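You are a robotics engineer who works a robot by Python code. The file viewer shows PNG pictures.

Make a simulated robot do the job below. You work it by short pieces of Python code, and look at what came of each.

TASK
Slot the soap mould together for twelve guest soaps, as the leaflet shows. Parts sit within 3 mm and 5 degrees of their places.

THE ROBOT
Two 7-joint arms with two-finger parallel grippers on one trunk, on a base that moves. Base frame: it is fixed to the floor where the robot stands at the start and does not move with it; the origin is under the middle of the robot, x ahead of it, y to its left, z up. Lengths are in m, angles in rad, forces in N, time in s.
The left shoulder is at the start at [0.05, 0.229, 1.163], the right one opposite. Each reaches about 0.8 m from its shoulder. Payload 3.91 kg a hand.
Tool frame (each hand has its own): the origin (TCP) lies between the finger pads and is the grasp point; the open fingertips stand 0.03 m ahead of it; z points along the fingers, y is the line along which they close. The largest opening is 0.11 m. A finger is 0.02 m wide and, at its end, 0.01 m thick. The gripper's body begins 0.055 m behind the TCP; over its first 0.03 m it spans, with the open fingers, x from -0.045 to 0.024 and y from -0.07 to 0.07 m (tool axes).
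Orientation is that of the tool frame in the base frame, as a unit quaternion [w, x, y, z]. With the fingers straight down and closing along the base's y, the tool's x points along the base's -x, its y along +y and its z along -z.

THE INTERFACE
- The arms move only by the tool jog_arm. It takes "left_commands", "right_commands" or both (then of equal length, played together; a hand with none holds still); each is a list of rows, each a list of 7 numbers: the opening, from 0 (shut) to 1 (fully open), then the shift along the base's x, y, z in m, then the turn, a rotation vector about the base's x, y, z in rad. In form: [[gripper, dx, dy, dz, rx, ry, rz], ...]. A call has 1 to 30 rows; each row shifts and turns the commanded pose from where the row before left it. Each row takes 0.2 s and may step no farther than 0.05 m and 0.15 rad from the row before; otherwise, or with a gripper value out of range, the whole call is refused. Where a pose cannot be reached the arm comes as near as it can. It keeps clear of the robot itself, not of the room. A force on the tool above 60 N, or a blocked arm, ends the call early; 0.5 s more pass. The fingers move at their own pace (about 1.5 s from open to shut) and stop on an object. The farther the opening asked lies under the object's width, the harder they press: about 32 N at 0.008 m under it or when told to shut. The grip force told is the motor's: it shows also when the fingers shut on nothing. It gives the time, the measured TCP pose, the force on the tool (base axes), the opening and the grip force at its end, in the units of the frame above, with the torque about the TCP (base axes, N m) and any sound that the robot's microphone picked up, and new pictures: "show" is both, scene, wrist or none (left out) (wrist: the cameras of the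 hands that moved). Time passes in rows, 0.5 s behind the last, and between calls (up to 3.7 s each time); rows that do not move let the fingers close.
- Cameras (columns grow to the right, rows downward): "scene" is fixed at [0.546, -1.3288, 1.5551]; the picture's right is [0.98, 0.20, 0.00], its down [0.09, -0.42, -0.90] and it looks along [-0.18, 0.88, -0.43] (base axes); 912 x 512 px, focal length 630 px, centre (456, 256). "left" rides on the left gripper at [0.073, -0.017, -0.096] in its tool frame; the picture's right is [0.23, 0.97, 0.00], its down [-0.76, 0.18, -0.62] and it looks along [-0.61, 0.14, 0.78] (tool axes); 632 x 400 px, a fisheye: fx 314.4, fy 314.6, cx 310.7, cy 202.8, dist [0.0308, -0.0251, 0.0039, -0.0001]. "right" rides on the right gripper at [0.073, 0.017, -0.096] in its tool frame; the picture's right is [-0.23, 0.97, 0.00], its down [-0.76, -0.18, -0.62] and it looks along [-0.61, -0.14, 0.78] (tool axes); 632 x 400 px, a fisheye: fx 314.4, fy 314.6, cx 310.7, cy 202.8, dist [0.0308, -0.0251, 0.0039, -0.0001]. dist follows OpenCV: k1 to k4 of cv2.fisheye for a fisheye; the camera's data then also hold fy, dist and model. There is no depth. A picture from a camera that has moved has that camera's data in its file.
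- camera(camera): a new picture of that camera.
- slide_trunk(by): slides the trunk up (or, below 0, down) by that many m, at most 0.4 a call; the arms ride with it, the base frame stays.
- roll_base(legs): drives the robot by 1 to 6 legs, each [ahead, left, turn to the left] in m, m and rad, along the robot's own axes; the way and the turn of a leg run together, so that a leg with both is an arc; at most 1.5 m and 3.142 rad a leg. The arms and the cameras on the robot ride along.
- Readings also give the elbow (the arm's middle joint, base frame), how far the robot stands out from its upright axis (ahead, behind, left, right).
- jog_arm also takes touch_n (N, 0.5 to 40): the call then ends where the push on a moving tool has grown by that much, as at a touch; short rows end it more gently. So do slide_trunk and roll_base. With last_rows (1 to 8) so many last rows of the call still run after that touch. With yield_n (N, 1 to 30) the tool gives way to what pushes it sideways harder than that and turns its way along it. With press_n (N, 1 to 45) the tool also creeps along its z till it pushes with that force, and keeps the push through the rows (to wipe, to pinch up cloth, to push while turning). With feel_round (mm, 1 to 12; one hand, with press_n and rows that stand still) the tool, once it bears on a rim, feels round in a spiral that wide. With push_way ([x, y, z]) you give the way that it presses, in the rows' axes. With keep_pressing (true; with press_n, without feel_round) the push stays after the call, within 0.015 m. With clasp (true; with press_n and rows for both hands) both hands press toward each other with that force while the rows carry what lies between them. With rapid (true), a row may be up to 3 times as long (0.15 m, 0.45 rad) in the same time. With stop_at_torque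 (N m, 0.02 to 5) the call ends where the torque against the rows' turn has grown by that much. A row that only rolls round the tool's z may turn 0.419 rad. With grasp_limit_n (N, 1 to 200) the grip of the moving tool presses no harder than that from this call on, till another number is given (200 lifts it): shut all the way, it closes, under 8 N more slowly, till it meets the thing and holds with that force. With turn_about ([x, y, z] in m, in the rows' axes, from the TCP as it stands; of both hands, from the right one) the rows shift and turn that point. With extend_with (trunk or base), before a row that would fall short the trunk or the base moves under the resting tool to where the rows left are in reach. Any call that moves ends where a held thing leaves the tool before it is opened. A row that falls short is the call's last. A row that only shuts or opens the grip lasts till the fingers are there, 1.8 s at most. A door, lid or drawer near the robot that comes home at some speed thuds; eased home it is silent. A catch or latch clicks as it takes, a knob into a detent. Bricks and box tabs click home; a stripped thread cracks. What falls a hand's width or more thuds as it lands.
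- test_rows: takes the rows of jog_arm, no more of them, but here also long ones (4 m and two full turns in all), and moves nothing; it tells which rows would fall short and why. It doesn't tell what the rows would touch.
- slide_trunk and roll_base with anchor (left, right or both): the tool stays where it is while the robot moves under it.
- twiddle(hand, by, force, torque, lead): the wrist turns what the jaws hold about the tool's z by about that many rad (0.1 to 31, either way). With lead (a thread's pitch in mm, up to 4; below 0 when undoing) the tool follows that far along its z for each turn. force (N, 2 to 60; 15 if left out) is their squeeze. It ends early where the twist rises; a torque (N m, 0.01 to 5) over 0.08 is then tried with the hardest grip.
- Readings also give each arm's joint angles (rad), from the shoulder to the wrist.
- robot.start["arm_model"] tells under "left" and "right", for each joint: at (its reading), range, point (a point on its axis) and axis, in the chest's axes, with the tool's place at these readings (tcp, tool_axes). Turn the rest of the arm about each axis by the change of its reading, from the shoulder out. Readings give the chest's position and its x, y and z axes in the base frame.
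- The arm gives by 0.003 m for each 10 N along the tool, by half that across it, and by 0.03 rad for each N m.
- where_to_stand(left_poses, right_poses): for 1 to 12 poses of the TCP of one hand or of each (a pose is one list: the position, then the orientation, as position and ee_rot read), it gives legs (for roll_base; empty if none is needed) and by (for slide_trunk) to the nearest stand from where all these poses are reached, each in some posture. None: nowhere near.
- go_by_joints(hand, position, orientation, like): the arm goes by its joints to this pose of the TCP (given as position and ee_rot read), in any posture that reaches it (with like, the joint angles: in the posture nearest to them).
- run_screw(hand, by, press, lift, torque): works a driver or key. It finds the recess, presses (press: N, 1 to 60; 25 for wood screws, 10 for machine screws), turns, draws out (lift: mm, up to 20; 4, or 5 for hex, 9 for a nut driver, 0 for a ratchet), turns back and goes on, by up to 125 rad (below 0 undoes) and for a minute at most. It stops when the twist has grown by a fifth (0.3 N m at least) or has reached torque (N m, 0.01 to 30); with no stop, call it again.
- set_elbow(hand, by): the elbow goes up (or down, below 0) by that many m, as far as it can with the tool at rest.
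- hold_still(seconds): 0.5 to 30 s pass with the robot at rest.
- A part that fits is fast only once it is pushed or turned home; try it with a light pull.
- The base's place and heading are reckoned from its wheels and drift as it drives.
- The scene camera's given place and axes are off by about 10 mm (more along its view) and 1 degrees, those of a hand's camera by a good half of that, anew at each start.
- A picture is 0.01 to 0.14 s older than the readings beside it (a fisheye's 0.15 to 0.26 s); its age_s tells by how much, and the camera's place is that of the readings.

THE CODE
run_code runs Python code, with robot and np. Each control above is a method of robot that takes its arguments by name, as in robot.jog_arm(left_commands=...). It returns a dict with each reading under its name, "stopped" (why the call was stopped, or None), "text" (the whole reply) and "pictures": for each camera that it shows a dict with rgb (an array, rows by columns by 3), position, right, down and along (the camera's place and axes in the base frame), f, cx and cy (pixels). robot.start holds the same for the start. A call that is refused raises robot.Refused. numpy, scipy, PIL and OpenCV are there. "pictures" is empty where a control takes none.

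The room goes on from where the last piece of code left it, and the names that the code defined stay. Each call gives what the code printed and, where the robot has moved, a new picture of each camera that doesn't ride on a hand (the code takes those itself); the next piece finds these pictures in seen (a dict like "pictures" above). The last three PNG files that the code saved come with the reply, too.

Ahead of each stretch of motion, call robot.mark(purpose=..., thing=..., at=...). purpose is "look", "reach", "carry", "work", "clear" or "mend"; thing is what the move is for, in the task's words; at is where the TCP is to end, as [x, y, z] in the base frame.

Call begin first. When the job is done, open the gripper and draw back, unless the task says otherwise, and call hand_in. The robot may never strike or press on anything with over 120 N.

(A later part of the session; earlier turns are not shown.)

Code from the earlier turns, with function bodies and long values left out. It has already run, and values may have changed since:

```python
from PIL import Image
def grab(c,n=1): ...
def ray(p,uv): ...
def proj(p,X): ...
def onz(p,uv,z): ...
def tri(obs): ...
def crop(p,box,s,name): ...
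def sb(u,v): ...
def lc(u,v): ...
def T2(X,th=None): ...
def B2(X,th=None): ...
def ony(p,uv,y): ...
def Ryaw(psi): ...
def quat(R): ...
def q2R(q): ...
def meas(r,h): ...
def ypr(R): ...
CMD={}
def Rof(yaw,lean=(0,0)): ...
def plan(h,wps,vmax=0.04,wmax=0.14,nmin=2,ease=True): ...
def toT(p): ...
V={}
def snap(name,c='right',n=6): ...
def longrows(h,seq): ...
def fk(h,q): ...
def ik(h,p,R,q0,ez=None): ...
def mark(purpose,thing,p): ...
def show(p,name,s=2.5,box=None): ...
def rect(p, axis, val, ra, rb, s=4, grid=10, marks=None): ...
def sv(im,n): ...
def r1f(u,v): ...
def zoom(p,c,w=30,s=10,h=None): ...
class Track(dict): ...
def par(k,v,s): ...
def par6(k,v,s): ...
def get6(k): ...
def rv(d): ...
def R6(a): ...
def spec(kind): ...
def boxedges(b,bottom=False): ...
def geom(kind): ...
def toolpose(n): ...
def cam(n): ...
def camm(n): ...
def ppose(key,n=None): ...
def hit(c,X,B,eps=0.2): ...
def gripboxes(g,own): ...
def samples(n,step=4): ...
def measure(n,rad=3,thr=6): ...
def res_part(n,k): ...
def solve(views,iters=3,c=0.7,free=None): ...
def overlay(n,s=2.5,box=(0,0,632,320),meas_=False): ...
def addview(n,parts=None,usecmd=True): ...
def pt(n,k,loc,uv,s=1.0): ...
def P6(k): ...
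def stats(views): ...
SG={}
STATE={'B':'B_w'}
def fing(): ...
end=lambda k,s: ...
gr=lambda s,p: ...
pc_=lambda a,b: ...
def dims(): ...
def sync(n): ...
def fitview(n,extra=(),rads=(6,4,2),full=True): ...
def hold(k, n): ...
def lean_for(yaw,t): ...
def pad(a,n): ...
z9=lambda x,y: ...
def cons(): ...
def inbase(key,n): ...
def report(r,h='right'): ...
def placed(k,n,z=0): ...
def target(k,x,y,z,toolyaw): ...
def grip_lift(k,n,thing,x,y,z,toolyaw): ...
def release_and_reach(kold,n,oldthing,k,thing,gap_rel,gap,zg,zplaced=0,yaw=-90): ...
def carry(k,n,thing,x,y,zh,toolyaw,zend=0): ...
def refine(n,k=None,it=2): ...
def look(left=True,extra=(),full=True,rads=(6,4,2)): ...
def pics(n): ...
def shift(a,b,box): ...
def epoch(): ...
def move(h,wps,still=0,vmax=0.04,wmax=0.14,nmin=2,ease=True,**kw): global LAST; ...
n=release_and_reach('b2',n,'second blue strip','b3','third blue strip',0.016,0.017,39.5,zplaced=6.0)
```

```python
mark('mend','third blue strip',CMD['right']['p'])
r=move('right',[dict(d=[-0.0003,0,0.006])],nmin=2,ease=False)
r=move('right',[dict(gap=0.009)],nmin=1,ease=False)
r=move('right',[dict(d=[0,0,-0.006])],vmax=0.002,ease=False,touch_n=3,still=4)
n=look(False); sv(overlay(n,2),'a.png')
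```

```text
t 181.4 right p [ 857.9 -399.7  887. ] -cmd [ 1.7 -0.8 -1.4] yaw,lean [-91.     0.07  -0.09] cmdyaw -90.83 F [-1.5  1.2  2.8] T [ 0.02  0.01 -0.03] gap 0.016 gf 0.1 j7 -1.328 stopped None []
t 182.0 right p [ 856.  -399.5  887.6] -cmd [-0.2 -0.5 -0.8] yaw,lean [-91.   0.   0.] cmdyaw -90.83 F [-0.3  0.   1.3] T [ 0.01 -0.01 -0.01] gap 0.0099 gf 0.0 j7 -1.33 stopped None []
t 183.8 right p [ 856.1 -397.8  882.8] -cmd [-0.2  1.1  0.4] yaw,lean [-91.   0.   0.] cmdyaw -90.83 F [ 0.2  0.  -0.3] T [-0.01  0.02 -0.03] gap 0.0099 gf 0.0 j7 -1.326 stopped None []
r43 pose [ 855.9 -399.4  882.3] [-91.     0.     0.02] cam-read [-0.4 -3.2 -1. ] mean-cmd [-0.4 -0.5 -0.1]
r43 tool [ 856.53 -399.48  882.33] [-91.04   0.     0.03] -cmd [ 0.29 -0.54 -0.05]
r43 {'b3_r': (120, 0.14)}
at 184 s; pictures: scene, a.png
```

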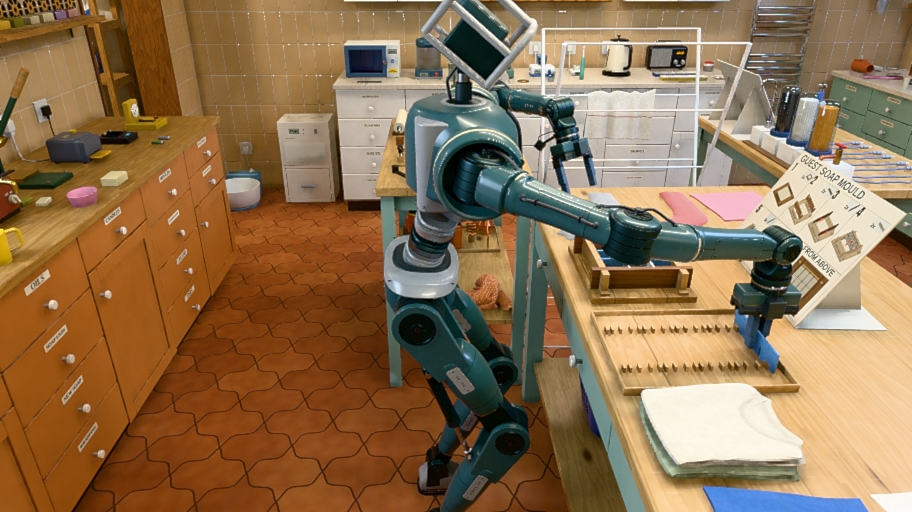

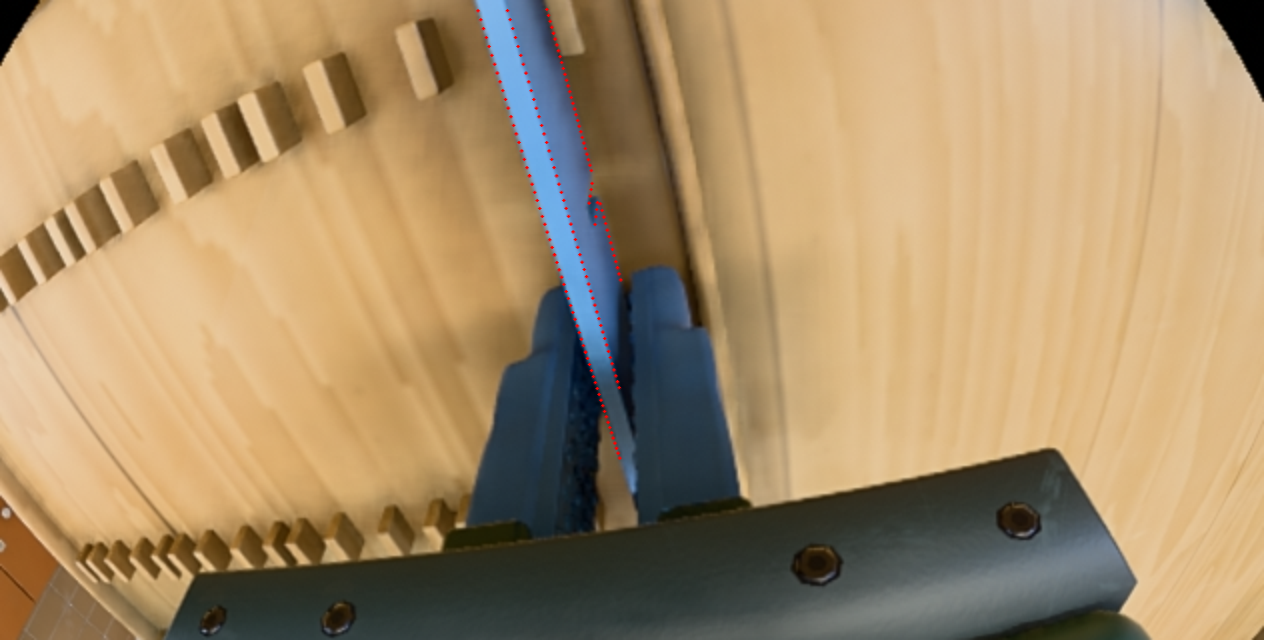

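```python
n=carry('b3',n,'third blue strip',0.6,43.7,54,-180.05,zend=6)
SG['b3_h.y']=(SG['b3_h.y'][0],0.9)
refine(n,'b3',2)
sv(np.hstack([zoom(V[m],(295,105),16,14) for m in ['r34','r39',n]]),'c.png')
```

```text
t 184.4 right p [ 856.1 -397.8  882.8] -cmd [-0.2  1.1  0.4] yaw,lean [-91.   0.   0.] cmdyaw -90.83 F [-0.  -0.3 -0.2] T [-0.01 -0.05  0.01] gap 0.003 gf 32.9 j7 -1.326 stopped None []
held b3 [ -0.11   0.55 -39.48] [ 0.01 -0.08  0.21]
t 185.6 right p [ 855.  -401.3  894.8] -cmd [-1.2 -2.4 -2.6] yaw,lean [-91.     0.02   0.16] cmdyaw -90.83 F [-0.7 -0.3 -0.3] T [ 0.01 -0.02  0.  ] gap 0.0029 gf 32.7 j7 -1.319 stopped None []
t 190.5 right p [698.3 -28.3 958. ] -cmd [-1.3 -0.4  0. ] yaw,lean [-180.64    0.48    0.17] cmdyaw -180.81 F [ 0.9 -0.   0. ] T [-0.01 -0.03  0.02] gap 0.0029 gf 32.2 j7 1.391 stopped None []
t 192.2 right p [698.8 -28.  953.1] -cmd [-0.8 -0.1  1.1] yaw,lean [-180.64    0.48    0.17] cmdyaw -180.81 F [-0.  -0.  -0.3] T [ 0.04 -0.04  0.01] gap 0.0029 gf 32.1 j7 1.386 stopped None []
r44 pose [698.4 -27.6 952.9] [179.33   0.51   0.16] cam-read [-0.8  0.8 -0.4] mean-cmd [-1.2  0.3  1. ]
r44 tool [699.32 -27.82 952.2 ] [179.36   0.32   0.11] -cmd [-0.24  0.11  0.23]
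r44 {'B_w': (139, 0.2), 'w1_m7': (108, 0.21), 'd1_m7': (125, 0.18), 'b1_m7': (150, 0.16), 'l1_m7': (62, 0.47), 'b2_m': (155, 0.33), 'l2_m7': (30, 0.69), 'w2_m7': (171, 0.16), 'd2_m7': (110, 0.34), 'b3_h': (99, 0.13)}
l44 pose [ 614.   164.1 1008.6] [-48.16 -19.76 -15.17] cam-read [ 1.7 -1.5 -0. ] mean-cmd [-1.  -0.9 -1.4]
l44 tool [ 614.35  163.78 1009.06] [-48.12 -19.78 -15.21] -cmd [-0.65 -1.22 -0.94]
l44 {'B_w': (240, 0.3), 'w1_m7': (20, 0.13), 'd1_m7': (28, 0.44), 'l1_m7': (31, 0.19), 'b2_m': (8, 0.07), 'l2_m7': (44, 0.16), 'w2_m7': (23, 0.34), 'd2_m7': (137, 0.31), 'b3_h': (90, 0.8)}
in base [  0.35  43.89  54.6    0.45   0.2  -89.93]
b3_h [ -0.1    0.62 -39.39  -0.13  -0.08   0.  ] +- [0.11 0.36 0.34 0.29 0.12 0.07]
B_w [698.87 -71.59 858.5   -0.01   0.04  -0.76] +- [0.11 0.11 0.21 0.03 0.03 0.03]
b2_m [  0.58  -0.66   5.89   0.02   0.07 -89.95] +- [0.49 0.12 0.28 0.1  0.44 0.1 ]
r44 {'B_w': (138, 0.16), 'w1_m7': (108, 0.18), 'd1_m7': (125, 0.11), 'b1_m7': (154, 0.12), 'l1_m7': (60, 0.13), 'b2_m': (162, 0.24), 'l2_m7': (30, 0.32), 'w2_m7': (170, 0.16), 'd2_m7': (110, 0.17), 'b3_h': (99, 0.12)}
tool-cmd [-0.26 -0.25  0.52] [179.31   0.53   0.11] -180.81406326305043
in base [  0.48  43.86  54.65   0.47   0.19 -89.93]
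b3_h [ -0.09   0.75 -39.35  -0.11  -0.07   0.  ] +- [0.11 0.6  0.34 0.3  0.12 0.07]
B_w [698.87 -71.58 858.5   -0.01   0.04  -0.76] +- [0.11 0.11 0.21 0.03 0.03 0.03]
w1_m7 [-27.59  -0.4    6.27  -0.03   0.3   -0.09] +- [0.22 0.17 0.12 0.07 0.27 0.07]
d1_m7 [  0.11 -94.7   -0.09   0.01   0.16 -90.16] +- [0.18 0.16 0.17 0.08 0.16 0.12]
b1_m7 [  0.98 -44.67   6.15   0.    -0.11 -89.94] +- [0.41 0.11 0.22 0.08 0.23 0.08]
l1_m7 [-88.36  -0.63   0.13  -0.06  -0.03 179.93] +- [0.27 0.23 0.2  0.06 0.28 0.11]
b2_m [  0.58  -0.68   5.89   0.02   0.06 -89.95] +- [0.49 0.12 0.28 0.1  0.44 0.1 ]
l2_m7 [89.26 -0.51 -0.2   0.04  0.01  0.19] +- [0.24 0.13 0.15 0.07 0.24 0.08]
w2_m7 [28.14 -0.56  6.2  -0.01  0.24 -0.05] +- [0.2  0.11 0.14 0.07 0.24 0.05]
d2_m7 [ 0.53 93.48  0.32 -0.07  0.05 90.14] +- [0.13 0.11 0.09 0.07 0.06 0.06]
at 192 s; pictures: scene, a.png, b.png, c.png
```

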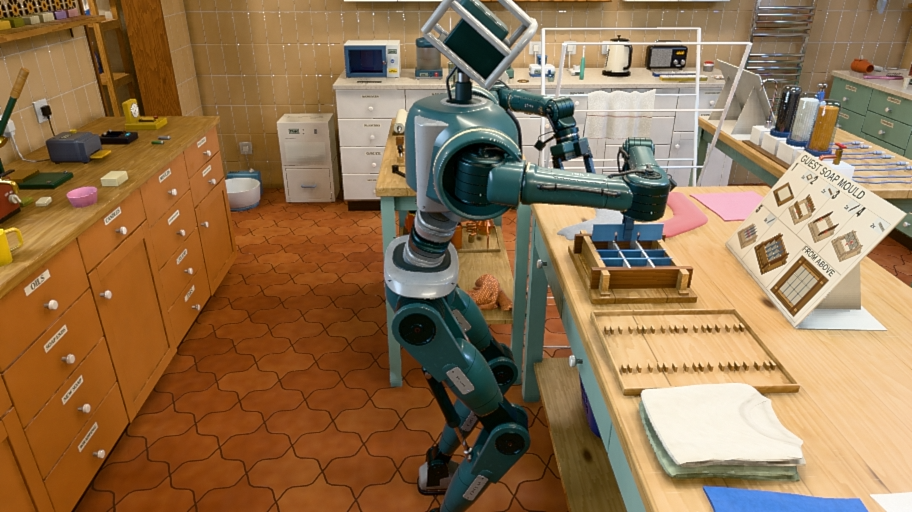

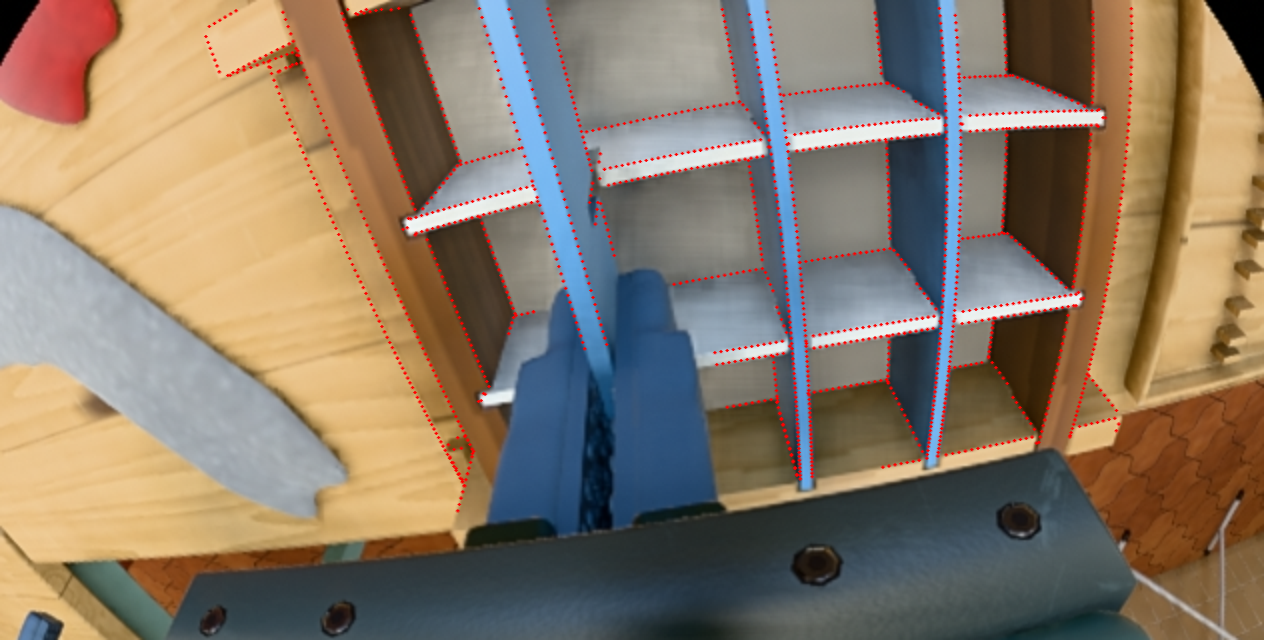

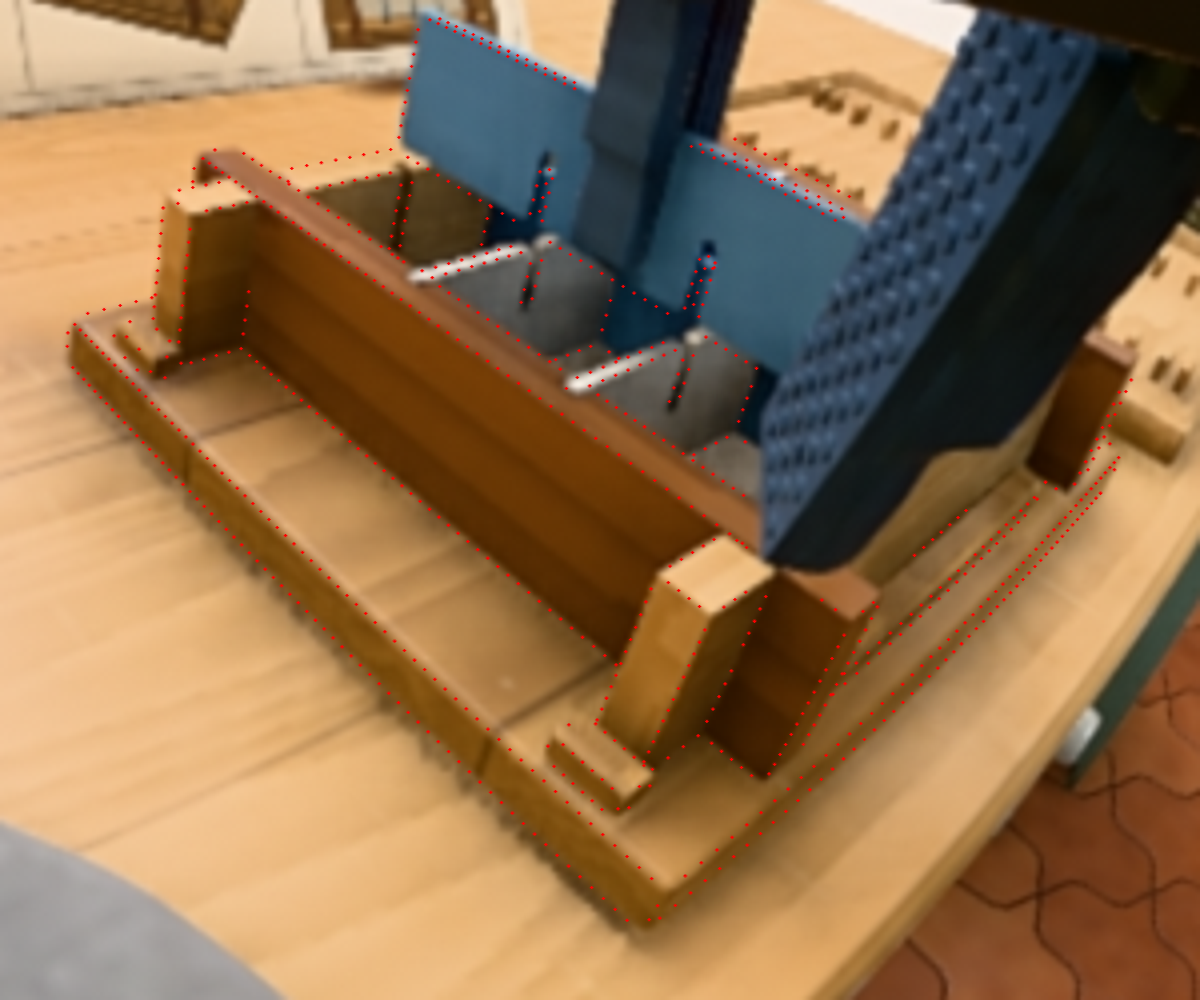

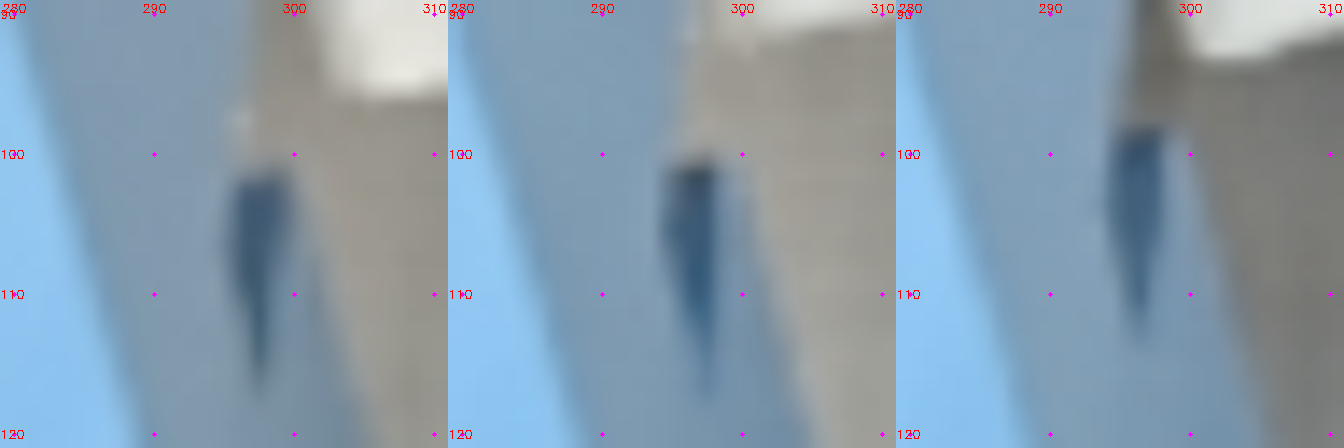

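```python
par('b3_h.y',1.45,0.25)
r=move('right',[dict(d=[-0.0009,-0.0003,-0.002]),dict(d=[0,0,-0.012])],vmax=0.0016,ease=False,touch_n=3,still=3)
epoch(); n=look(); refine(n,'b3',1)
```

```text
t 194.8 right p [698.6 -28.8 937.8] -cmd [-0.1 -0.6 -0.2] yaw,lean [-180.64    0.7     0.03] cmdyaw -180.81 F [0.2 1.6 0.2] T [ 0.13  0.01 -0.02] gap 0.0029 gf 31.7 j7 1.389 stopped None []
r45 pose [697.8 -28.4 937.5] [179.29   0.66   0.03] cam-read [-1.6  0.7 -0.5] mean-cmd [-0.9 -0.2 -0.4]
r45 tool [697.25 -28.27 937.36] [179.31   0.64   0.09] -cmd [-1.41 -0.05 -0.61]
r45 {'B_w': (143, 0.3), 'w1_m8': (121, 0.22), 'd1_m8': (124, 0.13), 'b1_m8': (148, 0.17), 'l1_m8': (26, 0.15), 'b2_m8': (154, 0.23), 'l2_m8': (34, 0.75), 'w2_m8': (195, 0.15), 'd2_m8': (126, 0.18), 'b3_h': (100, 0.12)}
l45 pose [ 614.1  164.3 1008.5] [-48.16 -19.76 -15.18] cam-read [ 1.6 -1.4  0. ] mean-cmd [-0.9 -0.7 -1.5]
l45 tool [ 614.32  164.23 1008.92] [-48.11 -19.82 -15.23] -cmd [-0.68 -0.77 -1.08]
l45 {'B_w': (238, 0.29), 'w1_m8': (19, 0.12), 'd1_m8': (29, 0.31), 'b1_m8': (15, 0.61), 'l1_m8': (29, 0.19), 'b2_m8': (3, 0.48), 'l2_m8': (41, 0.18), 'w2_m8': (25, 0.44), 'd2_m8': (136, 0.29), 'b3_h': (74, 0.78)}
r45 {'B_w': (143, 0.16), 'w1_m8': (121, 0.21), 'd1_m8': (124, 0.08), 'b1_m8': (149, 0.09), 'l1_m8': (26, 0.18), 'b2_m8': (152, 0.27), 'l2_m8': (37, 0.17), 'w2_m8': (195, 0.14), 'd2_m8': (126, 0.13), 'b3_h': (100, 0.12)}
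tool-cmd [-1.21 -0.17 -0.37] [179.29   0.76   0.06] -180.81406326305043
in base [ -0.68  43.77  39.8    0.7    0.16 -89.95]
b3_h [ -0.09   1.4  -39.33  -0.14  -0.08  -0.  ] +- [0.1  0.23 0.3  0.26 0.11 0.07]
B_w [698.88 -71.59 858.48  -0.02   0.04  -0.76] +- [0.11 0.11 0.21 0.03 0.03 0.03]
w1_m8 [-27.48  -0.16   6.31  -0.01   0.18  -0.08] +- [0.28 0.2  0.19 0.07 0.33 0.11]
d1_m8 [  0.2  -94.67  -0.11   0.01   0.1  -90.17] +- [0.25 0.24 0.23 0.08 0.22 0.19]
b1_m8 [  0.93 -44.8    6.12   0.    -0.08 -90.01] +- [0.42 0.19 0.27 0.08 0.31 0.17]
l1_m8 [-88.33  -0.55  -0.05  -0.01   0.02 179.96] +- [0.33 0.31 0.26 0.07 0.35 0.16]
b2_m8 [  0.58  -0.81   5.81   0.01   0.03 -89.96] +- [0.5  0.14 0.29 0.08 0.38 0.1 ]
l2_m8 [89.21 -0.09 -0.   -0.   -0.05  0.2 ] +- [0.38 0.18 0.21 0.07 0.32 0.18]
w2_m8 [28.21 -0.53  6.3   0.    0.13 -0.05] +- [0.26 0.19 0.21 0.08 0.31 0.06]
d2_m8 [ 0.54 93.6   0.26 -0.03  0.08 90.08] +- [0.22 0.13 0.14 0.08 0.1  0.08]
at 195 s; pictures: scene
```

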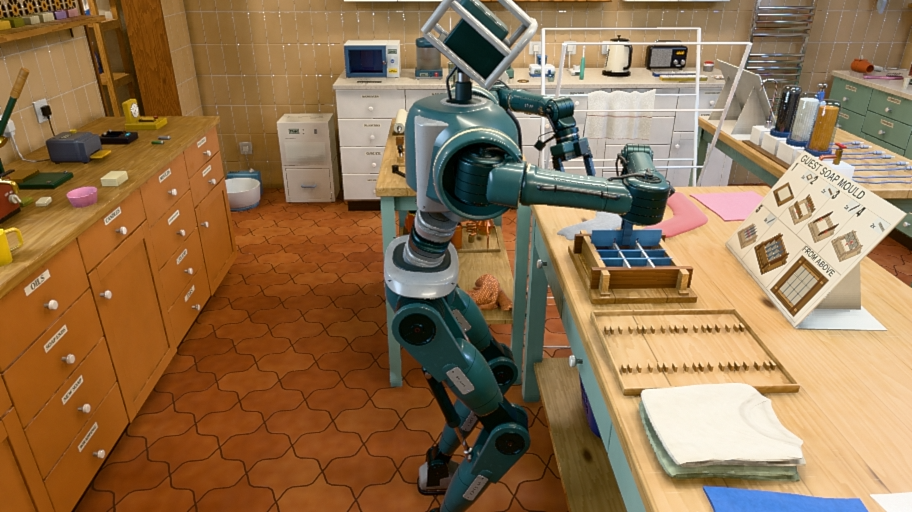

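```python
r=move('right',[dict(d=[0.0005,0.0005,-0.003],lean=CMD['right']['lean']+[-0.35,0]),dict(d=[0,0,-0.0328])],vmax=0.0022,ease=False,touch_n=8,still=3)
n=look(); refine(n,'b3',1); pics(n)
```

```text
t 199.0 right p [698.5 -27.7 902.7] -cmd [-0.6 -0.   0.5] yaw,lean [-180.87    0.01    0.11] cmdyaw -180.81 F [-1.6 -0.8  2.3] T [-0.   -0.02  0.  ] gap 0.0029 gf 31.8 j7 1.382 stopped None []
r46 pose [698.1 -27.7 902.8] [179.16  -0.05   0.02] cam-read [-0.9  0.   0.2] mean-cmd [-1.1  0.   0.6]
r46 tool [698.49 -27.42 902.74] [179.17   0.15  -0.03] -cmd [-0.67  0.31  0.57]
r46 {'B_w': (63, 0.1), 'w1_m8': (104, 0.26), 'd1_m8': (96, 0.08), 'b1_m8': (135, 0.11), 'b2_m8': (136, 0.27), 'l2_m8': (54, 0.23), 'w2_m8': (261, 0.14), 'd2_m8': (144, 0.1), 'b3_h': (65, 0.23)}
l46 pose [ 613.9  164.  1008.6] [-48.16 -19.76 -15.18] cam-read [ 1.6 -1.4  0. ] mean-cmd [-1.1 -1.  -1.4]
l46 tool [ 614.25  163.82 1009.  ] [-48.12 -19.78 -15.25] -cmd [-0.75 -1.18 -1.  ]
l46 {'B_w': (238, 0.36), 'w1_m8': (28, 0.19), 'd1_m8': (15, 0.58), 'b1_m8': (8, 0.62), 'l1_m8': (32, 0.17), 'b2_m8': (12, 0.57), 'l2_m8': (40, 0.21), 'w2_m8': (12, 0.48), 'd2_m8': (135, 0.29), 'b3_h': (38, 0.85)}
r46 {'B_w': (63, 0.09), 'w1_m8': (104, 0.22), 'd1_m8': (96, 0.05), 'b1_m8': (135, 0.11), 'b2_m8': (114, 0.25), 'l2_m8': (55, 0.19), 'w2_m8': (262, 0.15), 'd2_m8': (143, 0.09), 'b3_h': (65, 0.2)}
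tool-cmd [-0.75  0.32  0.53] [179.19   0.11  -0.01] -180.81406326305043
in base [  0.35  44.34   5.01   0.04   0.34 -90.05]
b3_h [ -0.09   1.39 -39.24  -0.4   -0.09  -0.  ] +- [0.1  0.23 0.28 0.24 0.11 0.06]
B_w [698.86 -71.6  858.46  -0.02   0.05  -0.76] +- [0.11 0.11 0.2  0.03 0.03 0.03]
w1_m8 [-27.59  -0.3    6.32  -0.02   0.31  -0.08] +- [0.25 0.15 0.14 0.07 0.3  0.09]
d1_m8 [  0.19 -94.58   0.01   0.     0.11 -90.16] +- [0.21 0.22 0.18 0.08 0.18 0.17]
b1_m8 [  0.81 -44.83   6.09  -0.     0.01 -90.03] +- [0.33 0.16 0.21 0.08 0.24 0.15]
l1_m8 [-88.32  -0.54  -0.05  -0.01   0.04 179.97] +- [0.32 0.29 0.25 0.07 0.32 0.15]
b2_m8 [  0.56  -0.85   5.61   0.02   0.25 -89.95] +- [0.48 0.12 0.26 0.08 0.34 0.09]
l2_m8 [89.13 -0.19 -0.    0.02 -0.13  0.13] +- [0.31 0.14 0.18 0.07 0.26 0.13]
w2_m8 [28.09 -0.52  6.4  -0.    0.27 -0.05] +- [0.22 0.13 0.16 0.07 0.25 0.05]
d2_m8 [ 0.57 93.5   0.29 -0.07  0.09 90.11] +- [0.17 0.12 0.1  0.08 0.07 0.06]
at 199 s; pictures: scene, a.png, b.png
```

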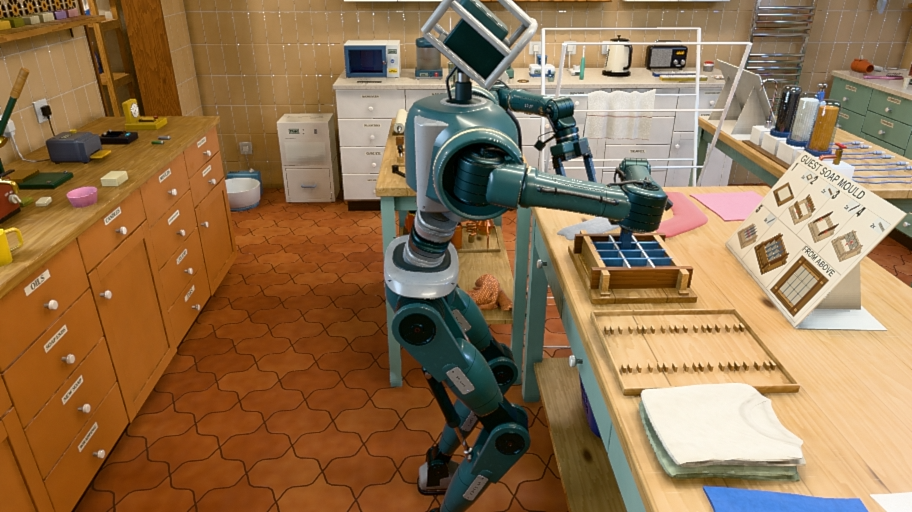

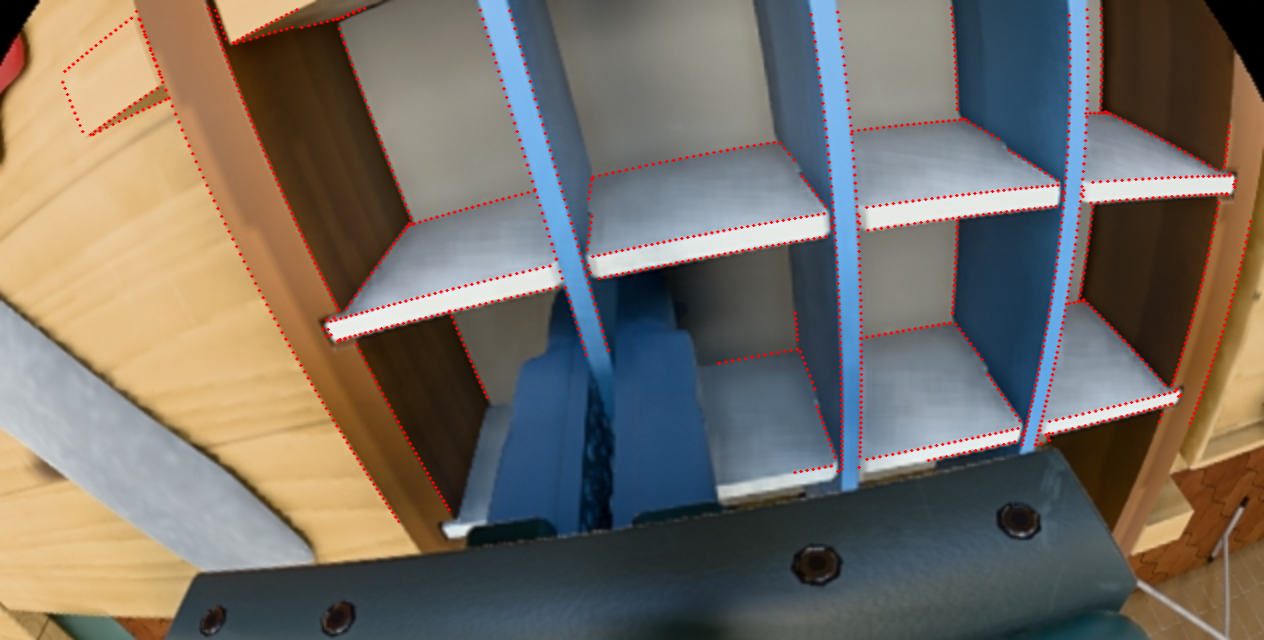

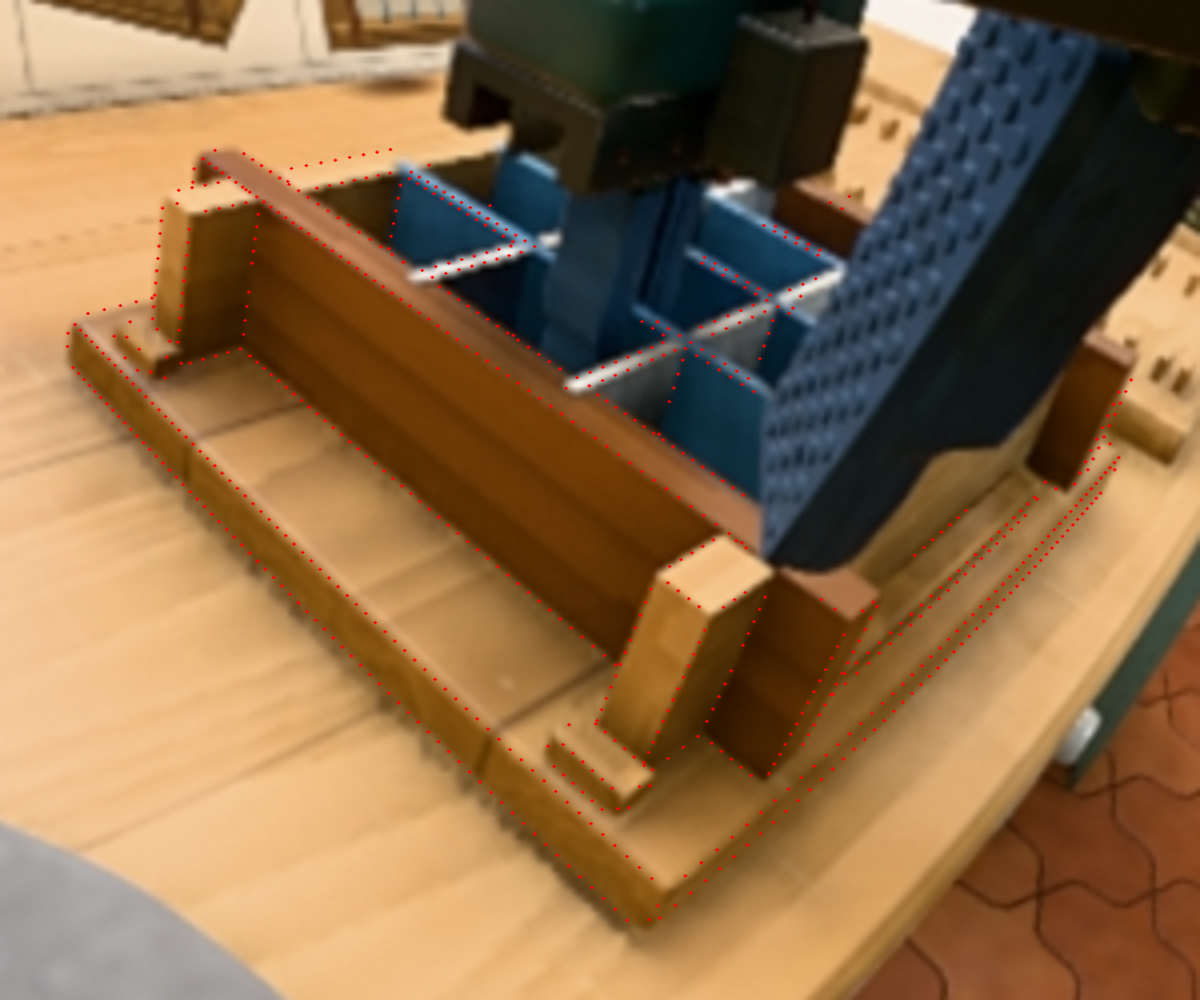

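```python
placed('b3',n,6.0); p=CMD['right']['p'].copy()
mark('clear','soap mould',[0.76,-0.09,1.07])
r=move('right',[dict(gap=0.016)],nmin=1,ease=False)
r=move('right',[dict(p=[p[0],p[1],0.935]),dict(p=[p[0],p[1]-0.001,0.958]),dict(p=[0.76,-0.09,1.07],gap=0.11)],vmax=0.02,still=4)
epoch()
for s in STATE.values():
    if '_m' in s: par6(s,get6(s),[2,2,2,1.5,1.5,1.5])
n=look(); refine(n,None,2)
show(V[n],'a.png',2.5,(0,0,632,320)); sv(np.array(Image.fromarray(V['l'+n[1:]]['rgb']).crop((80,10,380,260)).resize((1200,1000),Image.BICUBIC))[::-1,::-1],'b.png')
```

```text
t 199.6 right p [700.7 -27.3 902.6] -cmd [1.5 0.4 0.4] yaw,lean [-180.87    0.01    0.11] cmdyaw -180.81 F [-0.4 -0.1  0.9] T [ 0.01 -0.02 -0.01] gap 0.016 gf 0.0 j7 1.381 stopped None []
t 202.9 right p [ 758.9  -88.4 1071.4] -cmd [-1.1  1.6  1.4] yaw,lean [-180.64   -0.1     0.13] cmdyaw -180.81 F [0.4 0.  0.2] T [ 0.01 -0.    0.  ] gap 0.1097 gf 0.1 j7 1.133 stopped None []
r47 pose [ 759.7  -88.9 1071. ] [179.28  -0.12   0.11] cam-read [ 1.5 -1.1 -0.8] mean-cmd [-0.3  1.1  1. ]
r47 tool [ 759.14  -88.76 1071.1 ] [179.24  -0.12   0.03] -cmd [-0.86  1.24  1.1 ]
r47 {'B_w': (279, 0.26), 'w1_m9': (105, 0.2), 'd1_m9': (128, 0.29), 'b1_m9': (109, 0.18), 'l1_m9': (116, 0.24), 'b2_m9': (80, 0.26), 'l2_m9': (151, 0.29), 'w2_m9': (101, 0.38), 'd2_m9': (109, 0.16), 'b3_m9': (102, 0.25)}
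l47 pose [ 614.   164.1 1008.6] [-48.16 -19.76 -15.17] cam-read [ 1.7 -1.5 -0. ] mean-cmd [-1.  -0.9 -1.4]
l47 tool [ 614.28  163.97 1009.17] [-48.09 -19.81 -15.24] -cmd [-0.72 -1.03 -0.83]
l47 {'B_w': (244, 0.39), 'w1_m9': (28, 0.31), 'd1_m9': (44, 0.24), 'b1_m9': (36, 0.66), 'l1_m9': (31, 0.19), 'b2_m9': (43, 0.63), 'l2_m9': (65, 0.18), 'w2_m9': (37, 0.4), 'd2_m9': (135, 0.13), 'b3_m9': (55, 0.54)}
r47 {'B_w': (243, 0.38), 'w1_m9': (106, 0.19), 'd1_m9': (119, 0.21), 'b1_m9': (109, 0.21), 'l1_m9': (117, 0.17), 'b2_m9': (100, 0.12), 'l2_m9': (151, 0.16), 'w2_m9': (103, 0.21), 'd2_m9': (111, 0.18), 'b3_m9': (101, 0.06)}
tool-cmd [-0.53  1.22  0.49] [179.28  -0.1    0.15] -180.81406326305043
B_w [698.87 -71.6  858.48  -0.02   0.05  -0.76] +- [0.1  0.11 0.2  0.03 0.03 0.03]
w1_m9 [-27.29  -0.35   6.53  -0.15   0.45   0.08] +- [0.71 1.49 0.37 0.28 0.89 0.19]
d1_m9 [  0.51 -94.35   0.01   0.28  -0.09 -89.96] +- [0.4  0.5  0.45 0.56 0.26 0.13]
b1_m9 [  1.   -44.95   6.73  -0.23   0.26 -89.96] +- [0.95 0.95 0.9  1.23 0.93 0.14]
l1_m9 [-87.87  -0.79   1.36  -0.5    0.76 180.45] +- [0.88 0.4  0.79 0.36 0.66 0.32]
b2_m9 [  0.85  -0.67   6.06   0.08   0.12 -89.89] +- [0.82 0.65 0.66 0.82 0.75 0.15]
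l2_m9 [88.99 -0.5   0.55 -0.22  0.17  0.11] +- [0.53 0.23 0.34 0.14 0.58 0.09]
w2_m9 [28.37 -1.04  6.47  0.03  0.37  0.01] +- [0.88 0.48 0.55 0.42 1.12 0.19]
d2_m9 [ 0.75 92.61  0.45 -0.73  0.11 90.06] +- [0.28 0.47 0.24 0.49 0.11 0.11]
b3_m9 [  0.77  44.1    6.26   0.34  -0.01 -90.09] +- [0.63 0.53 0.42 0.66 0.46 0.17]
at 203 s; pictures: scene, a.png, b.png
```

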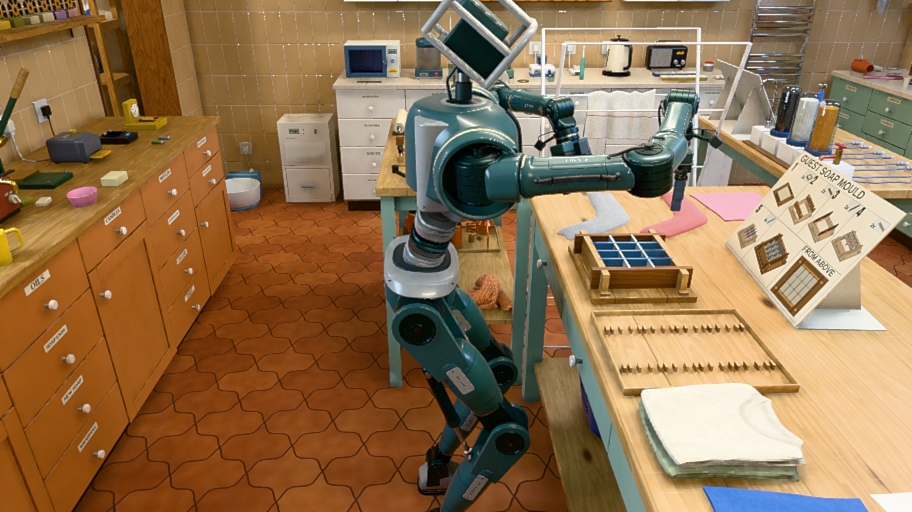

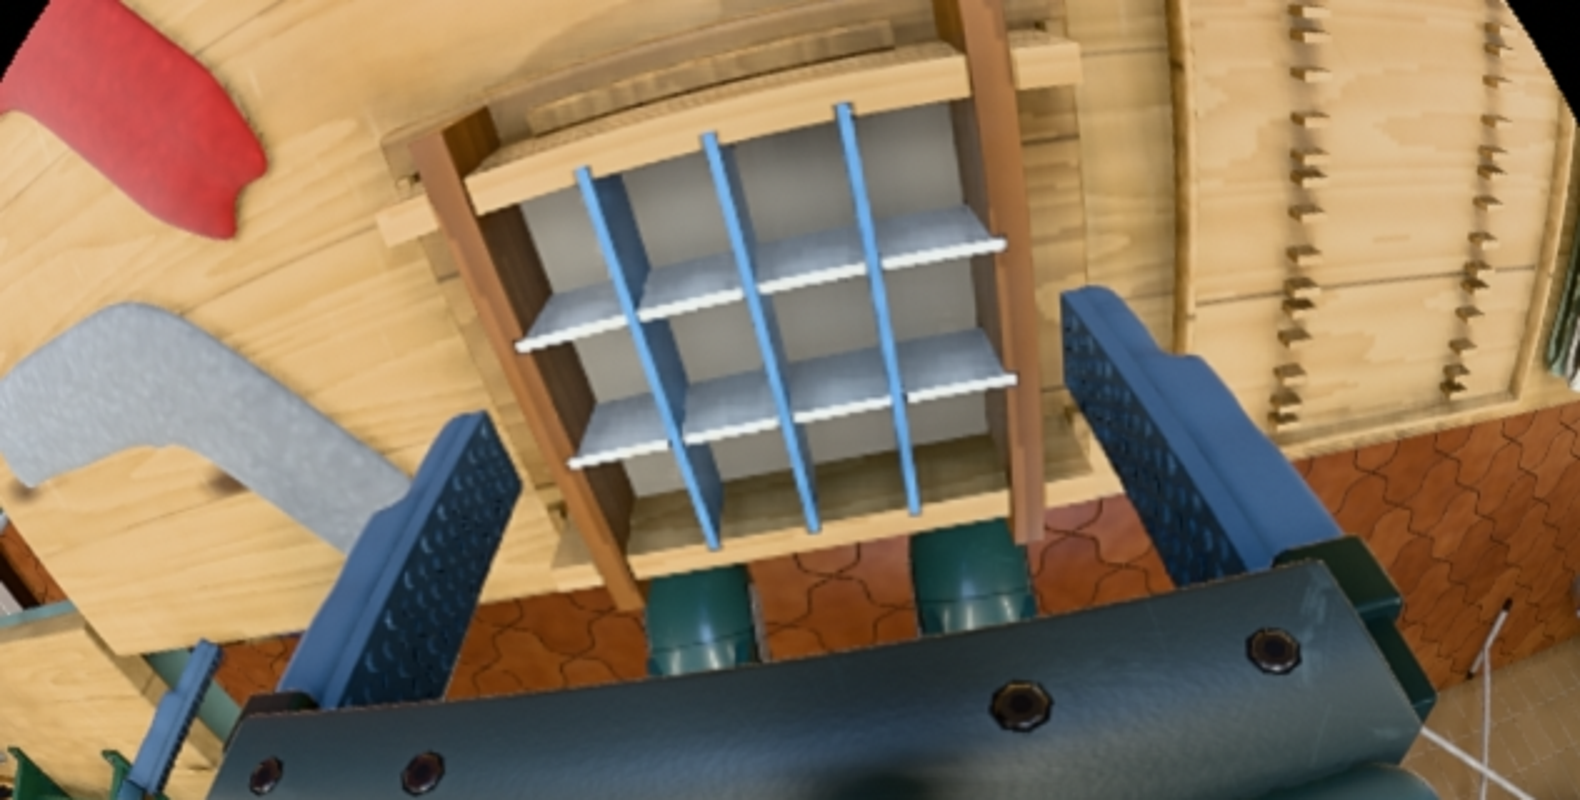

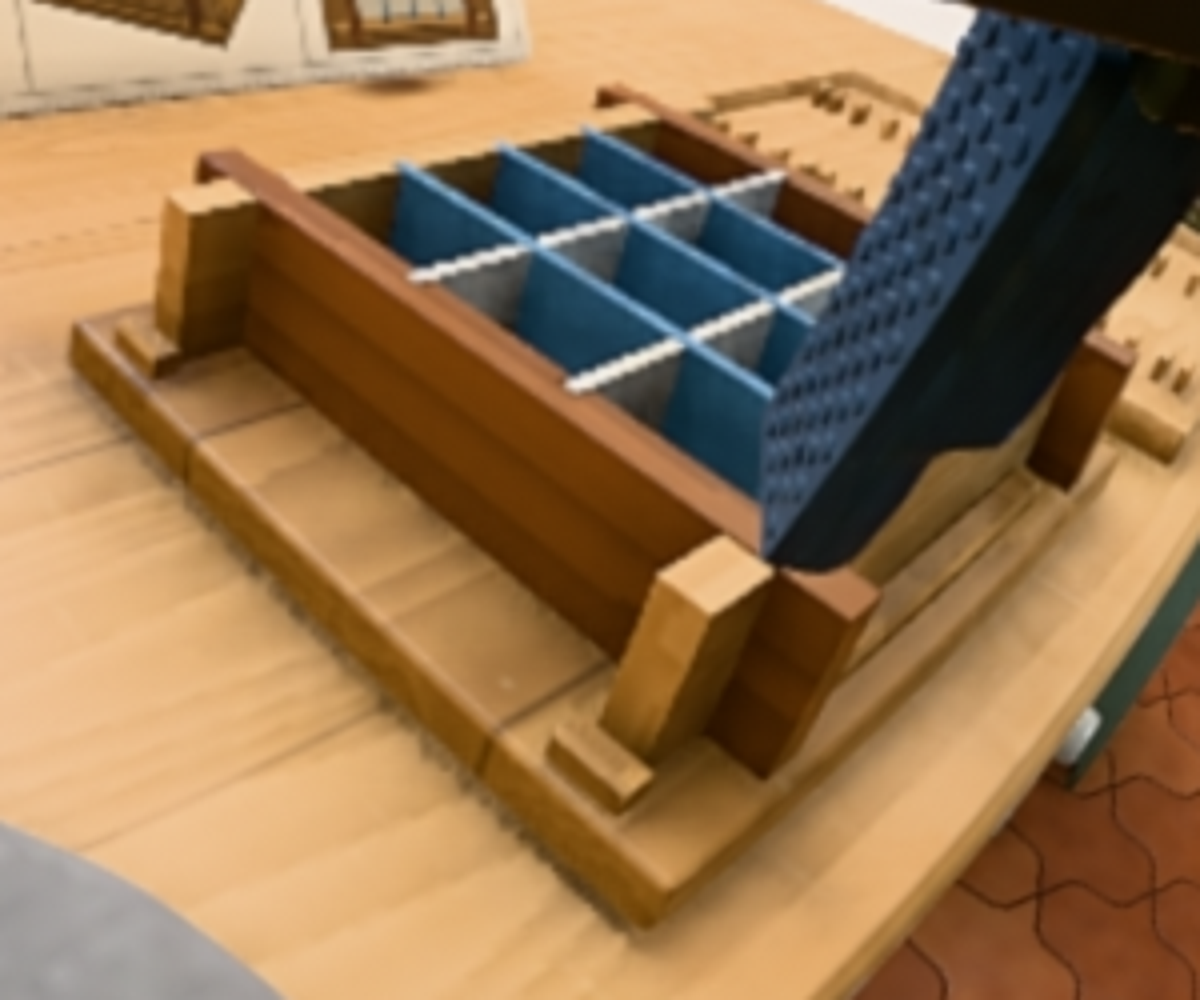

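Request:
hand_in()

```text
Handed in.
```

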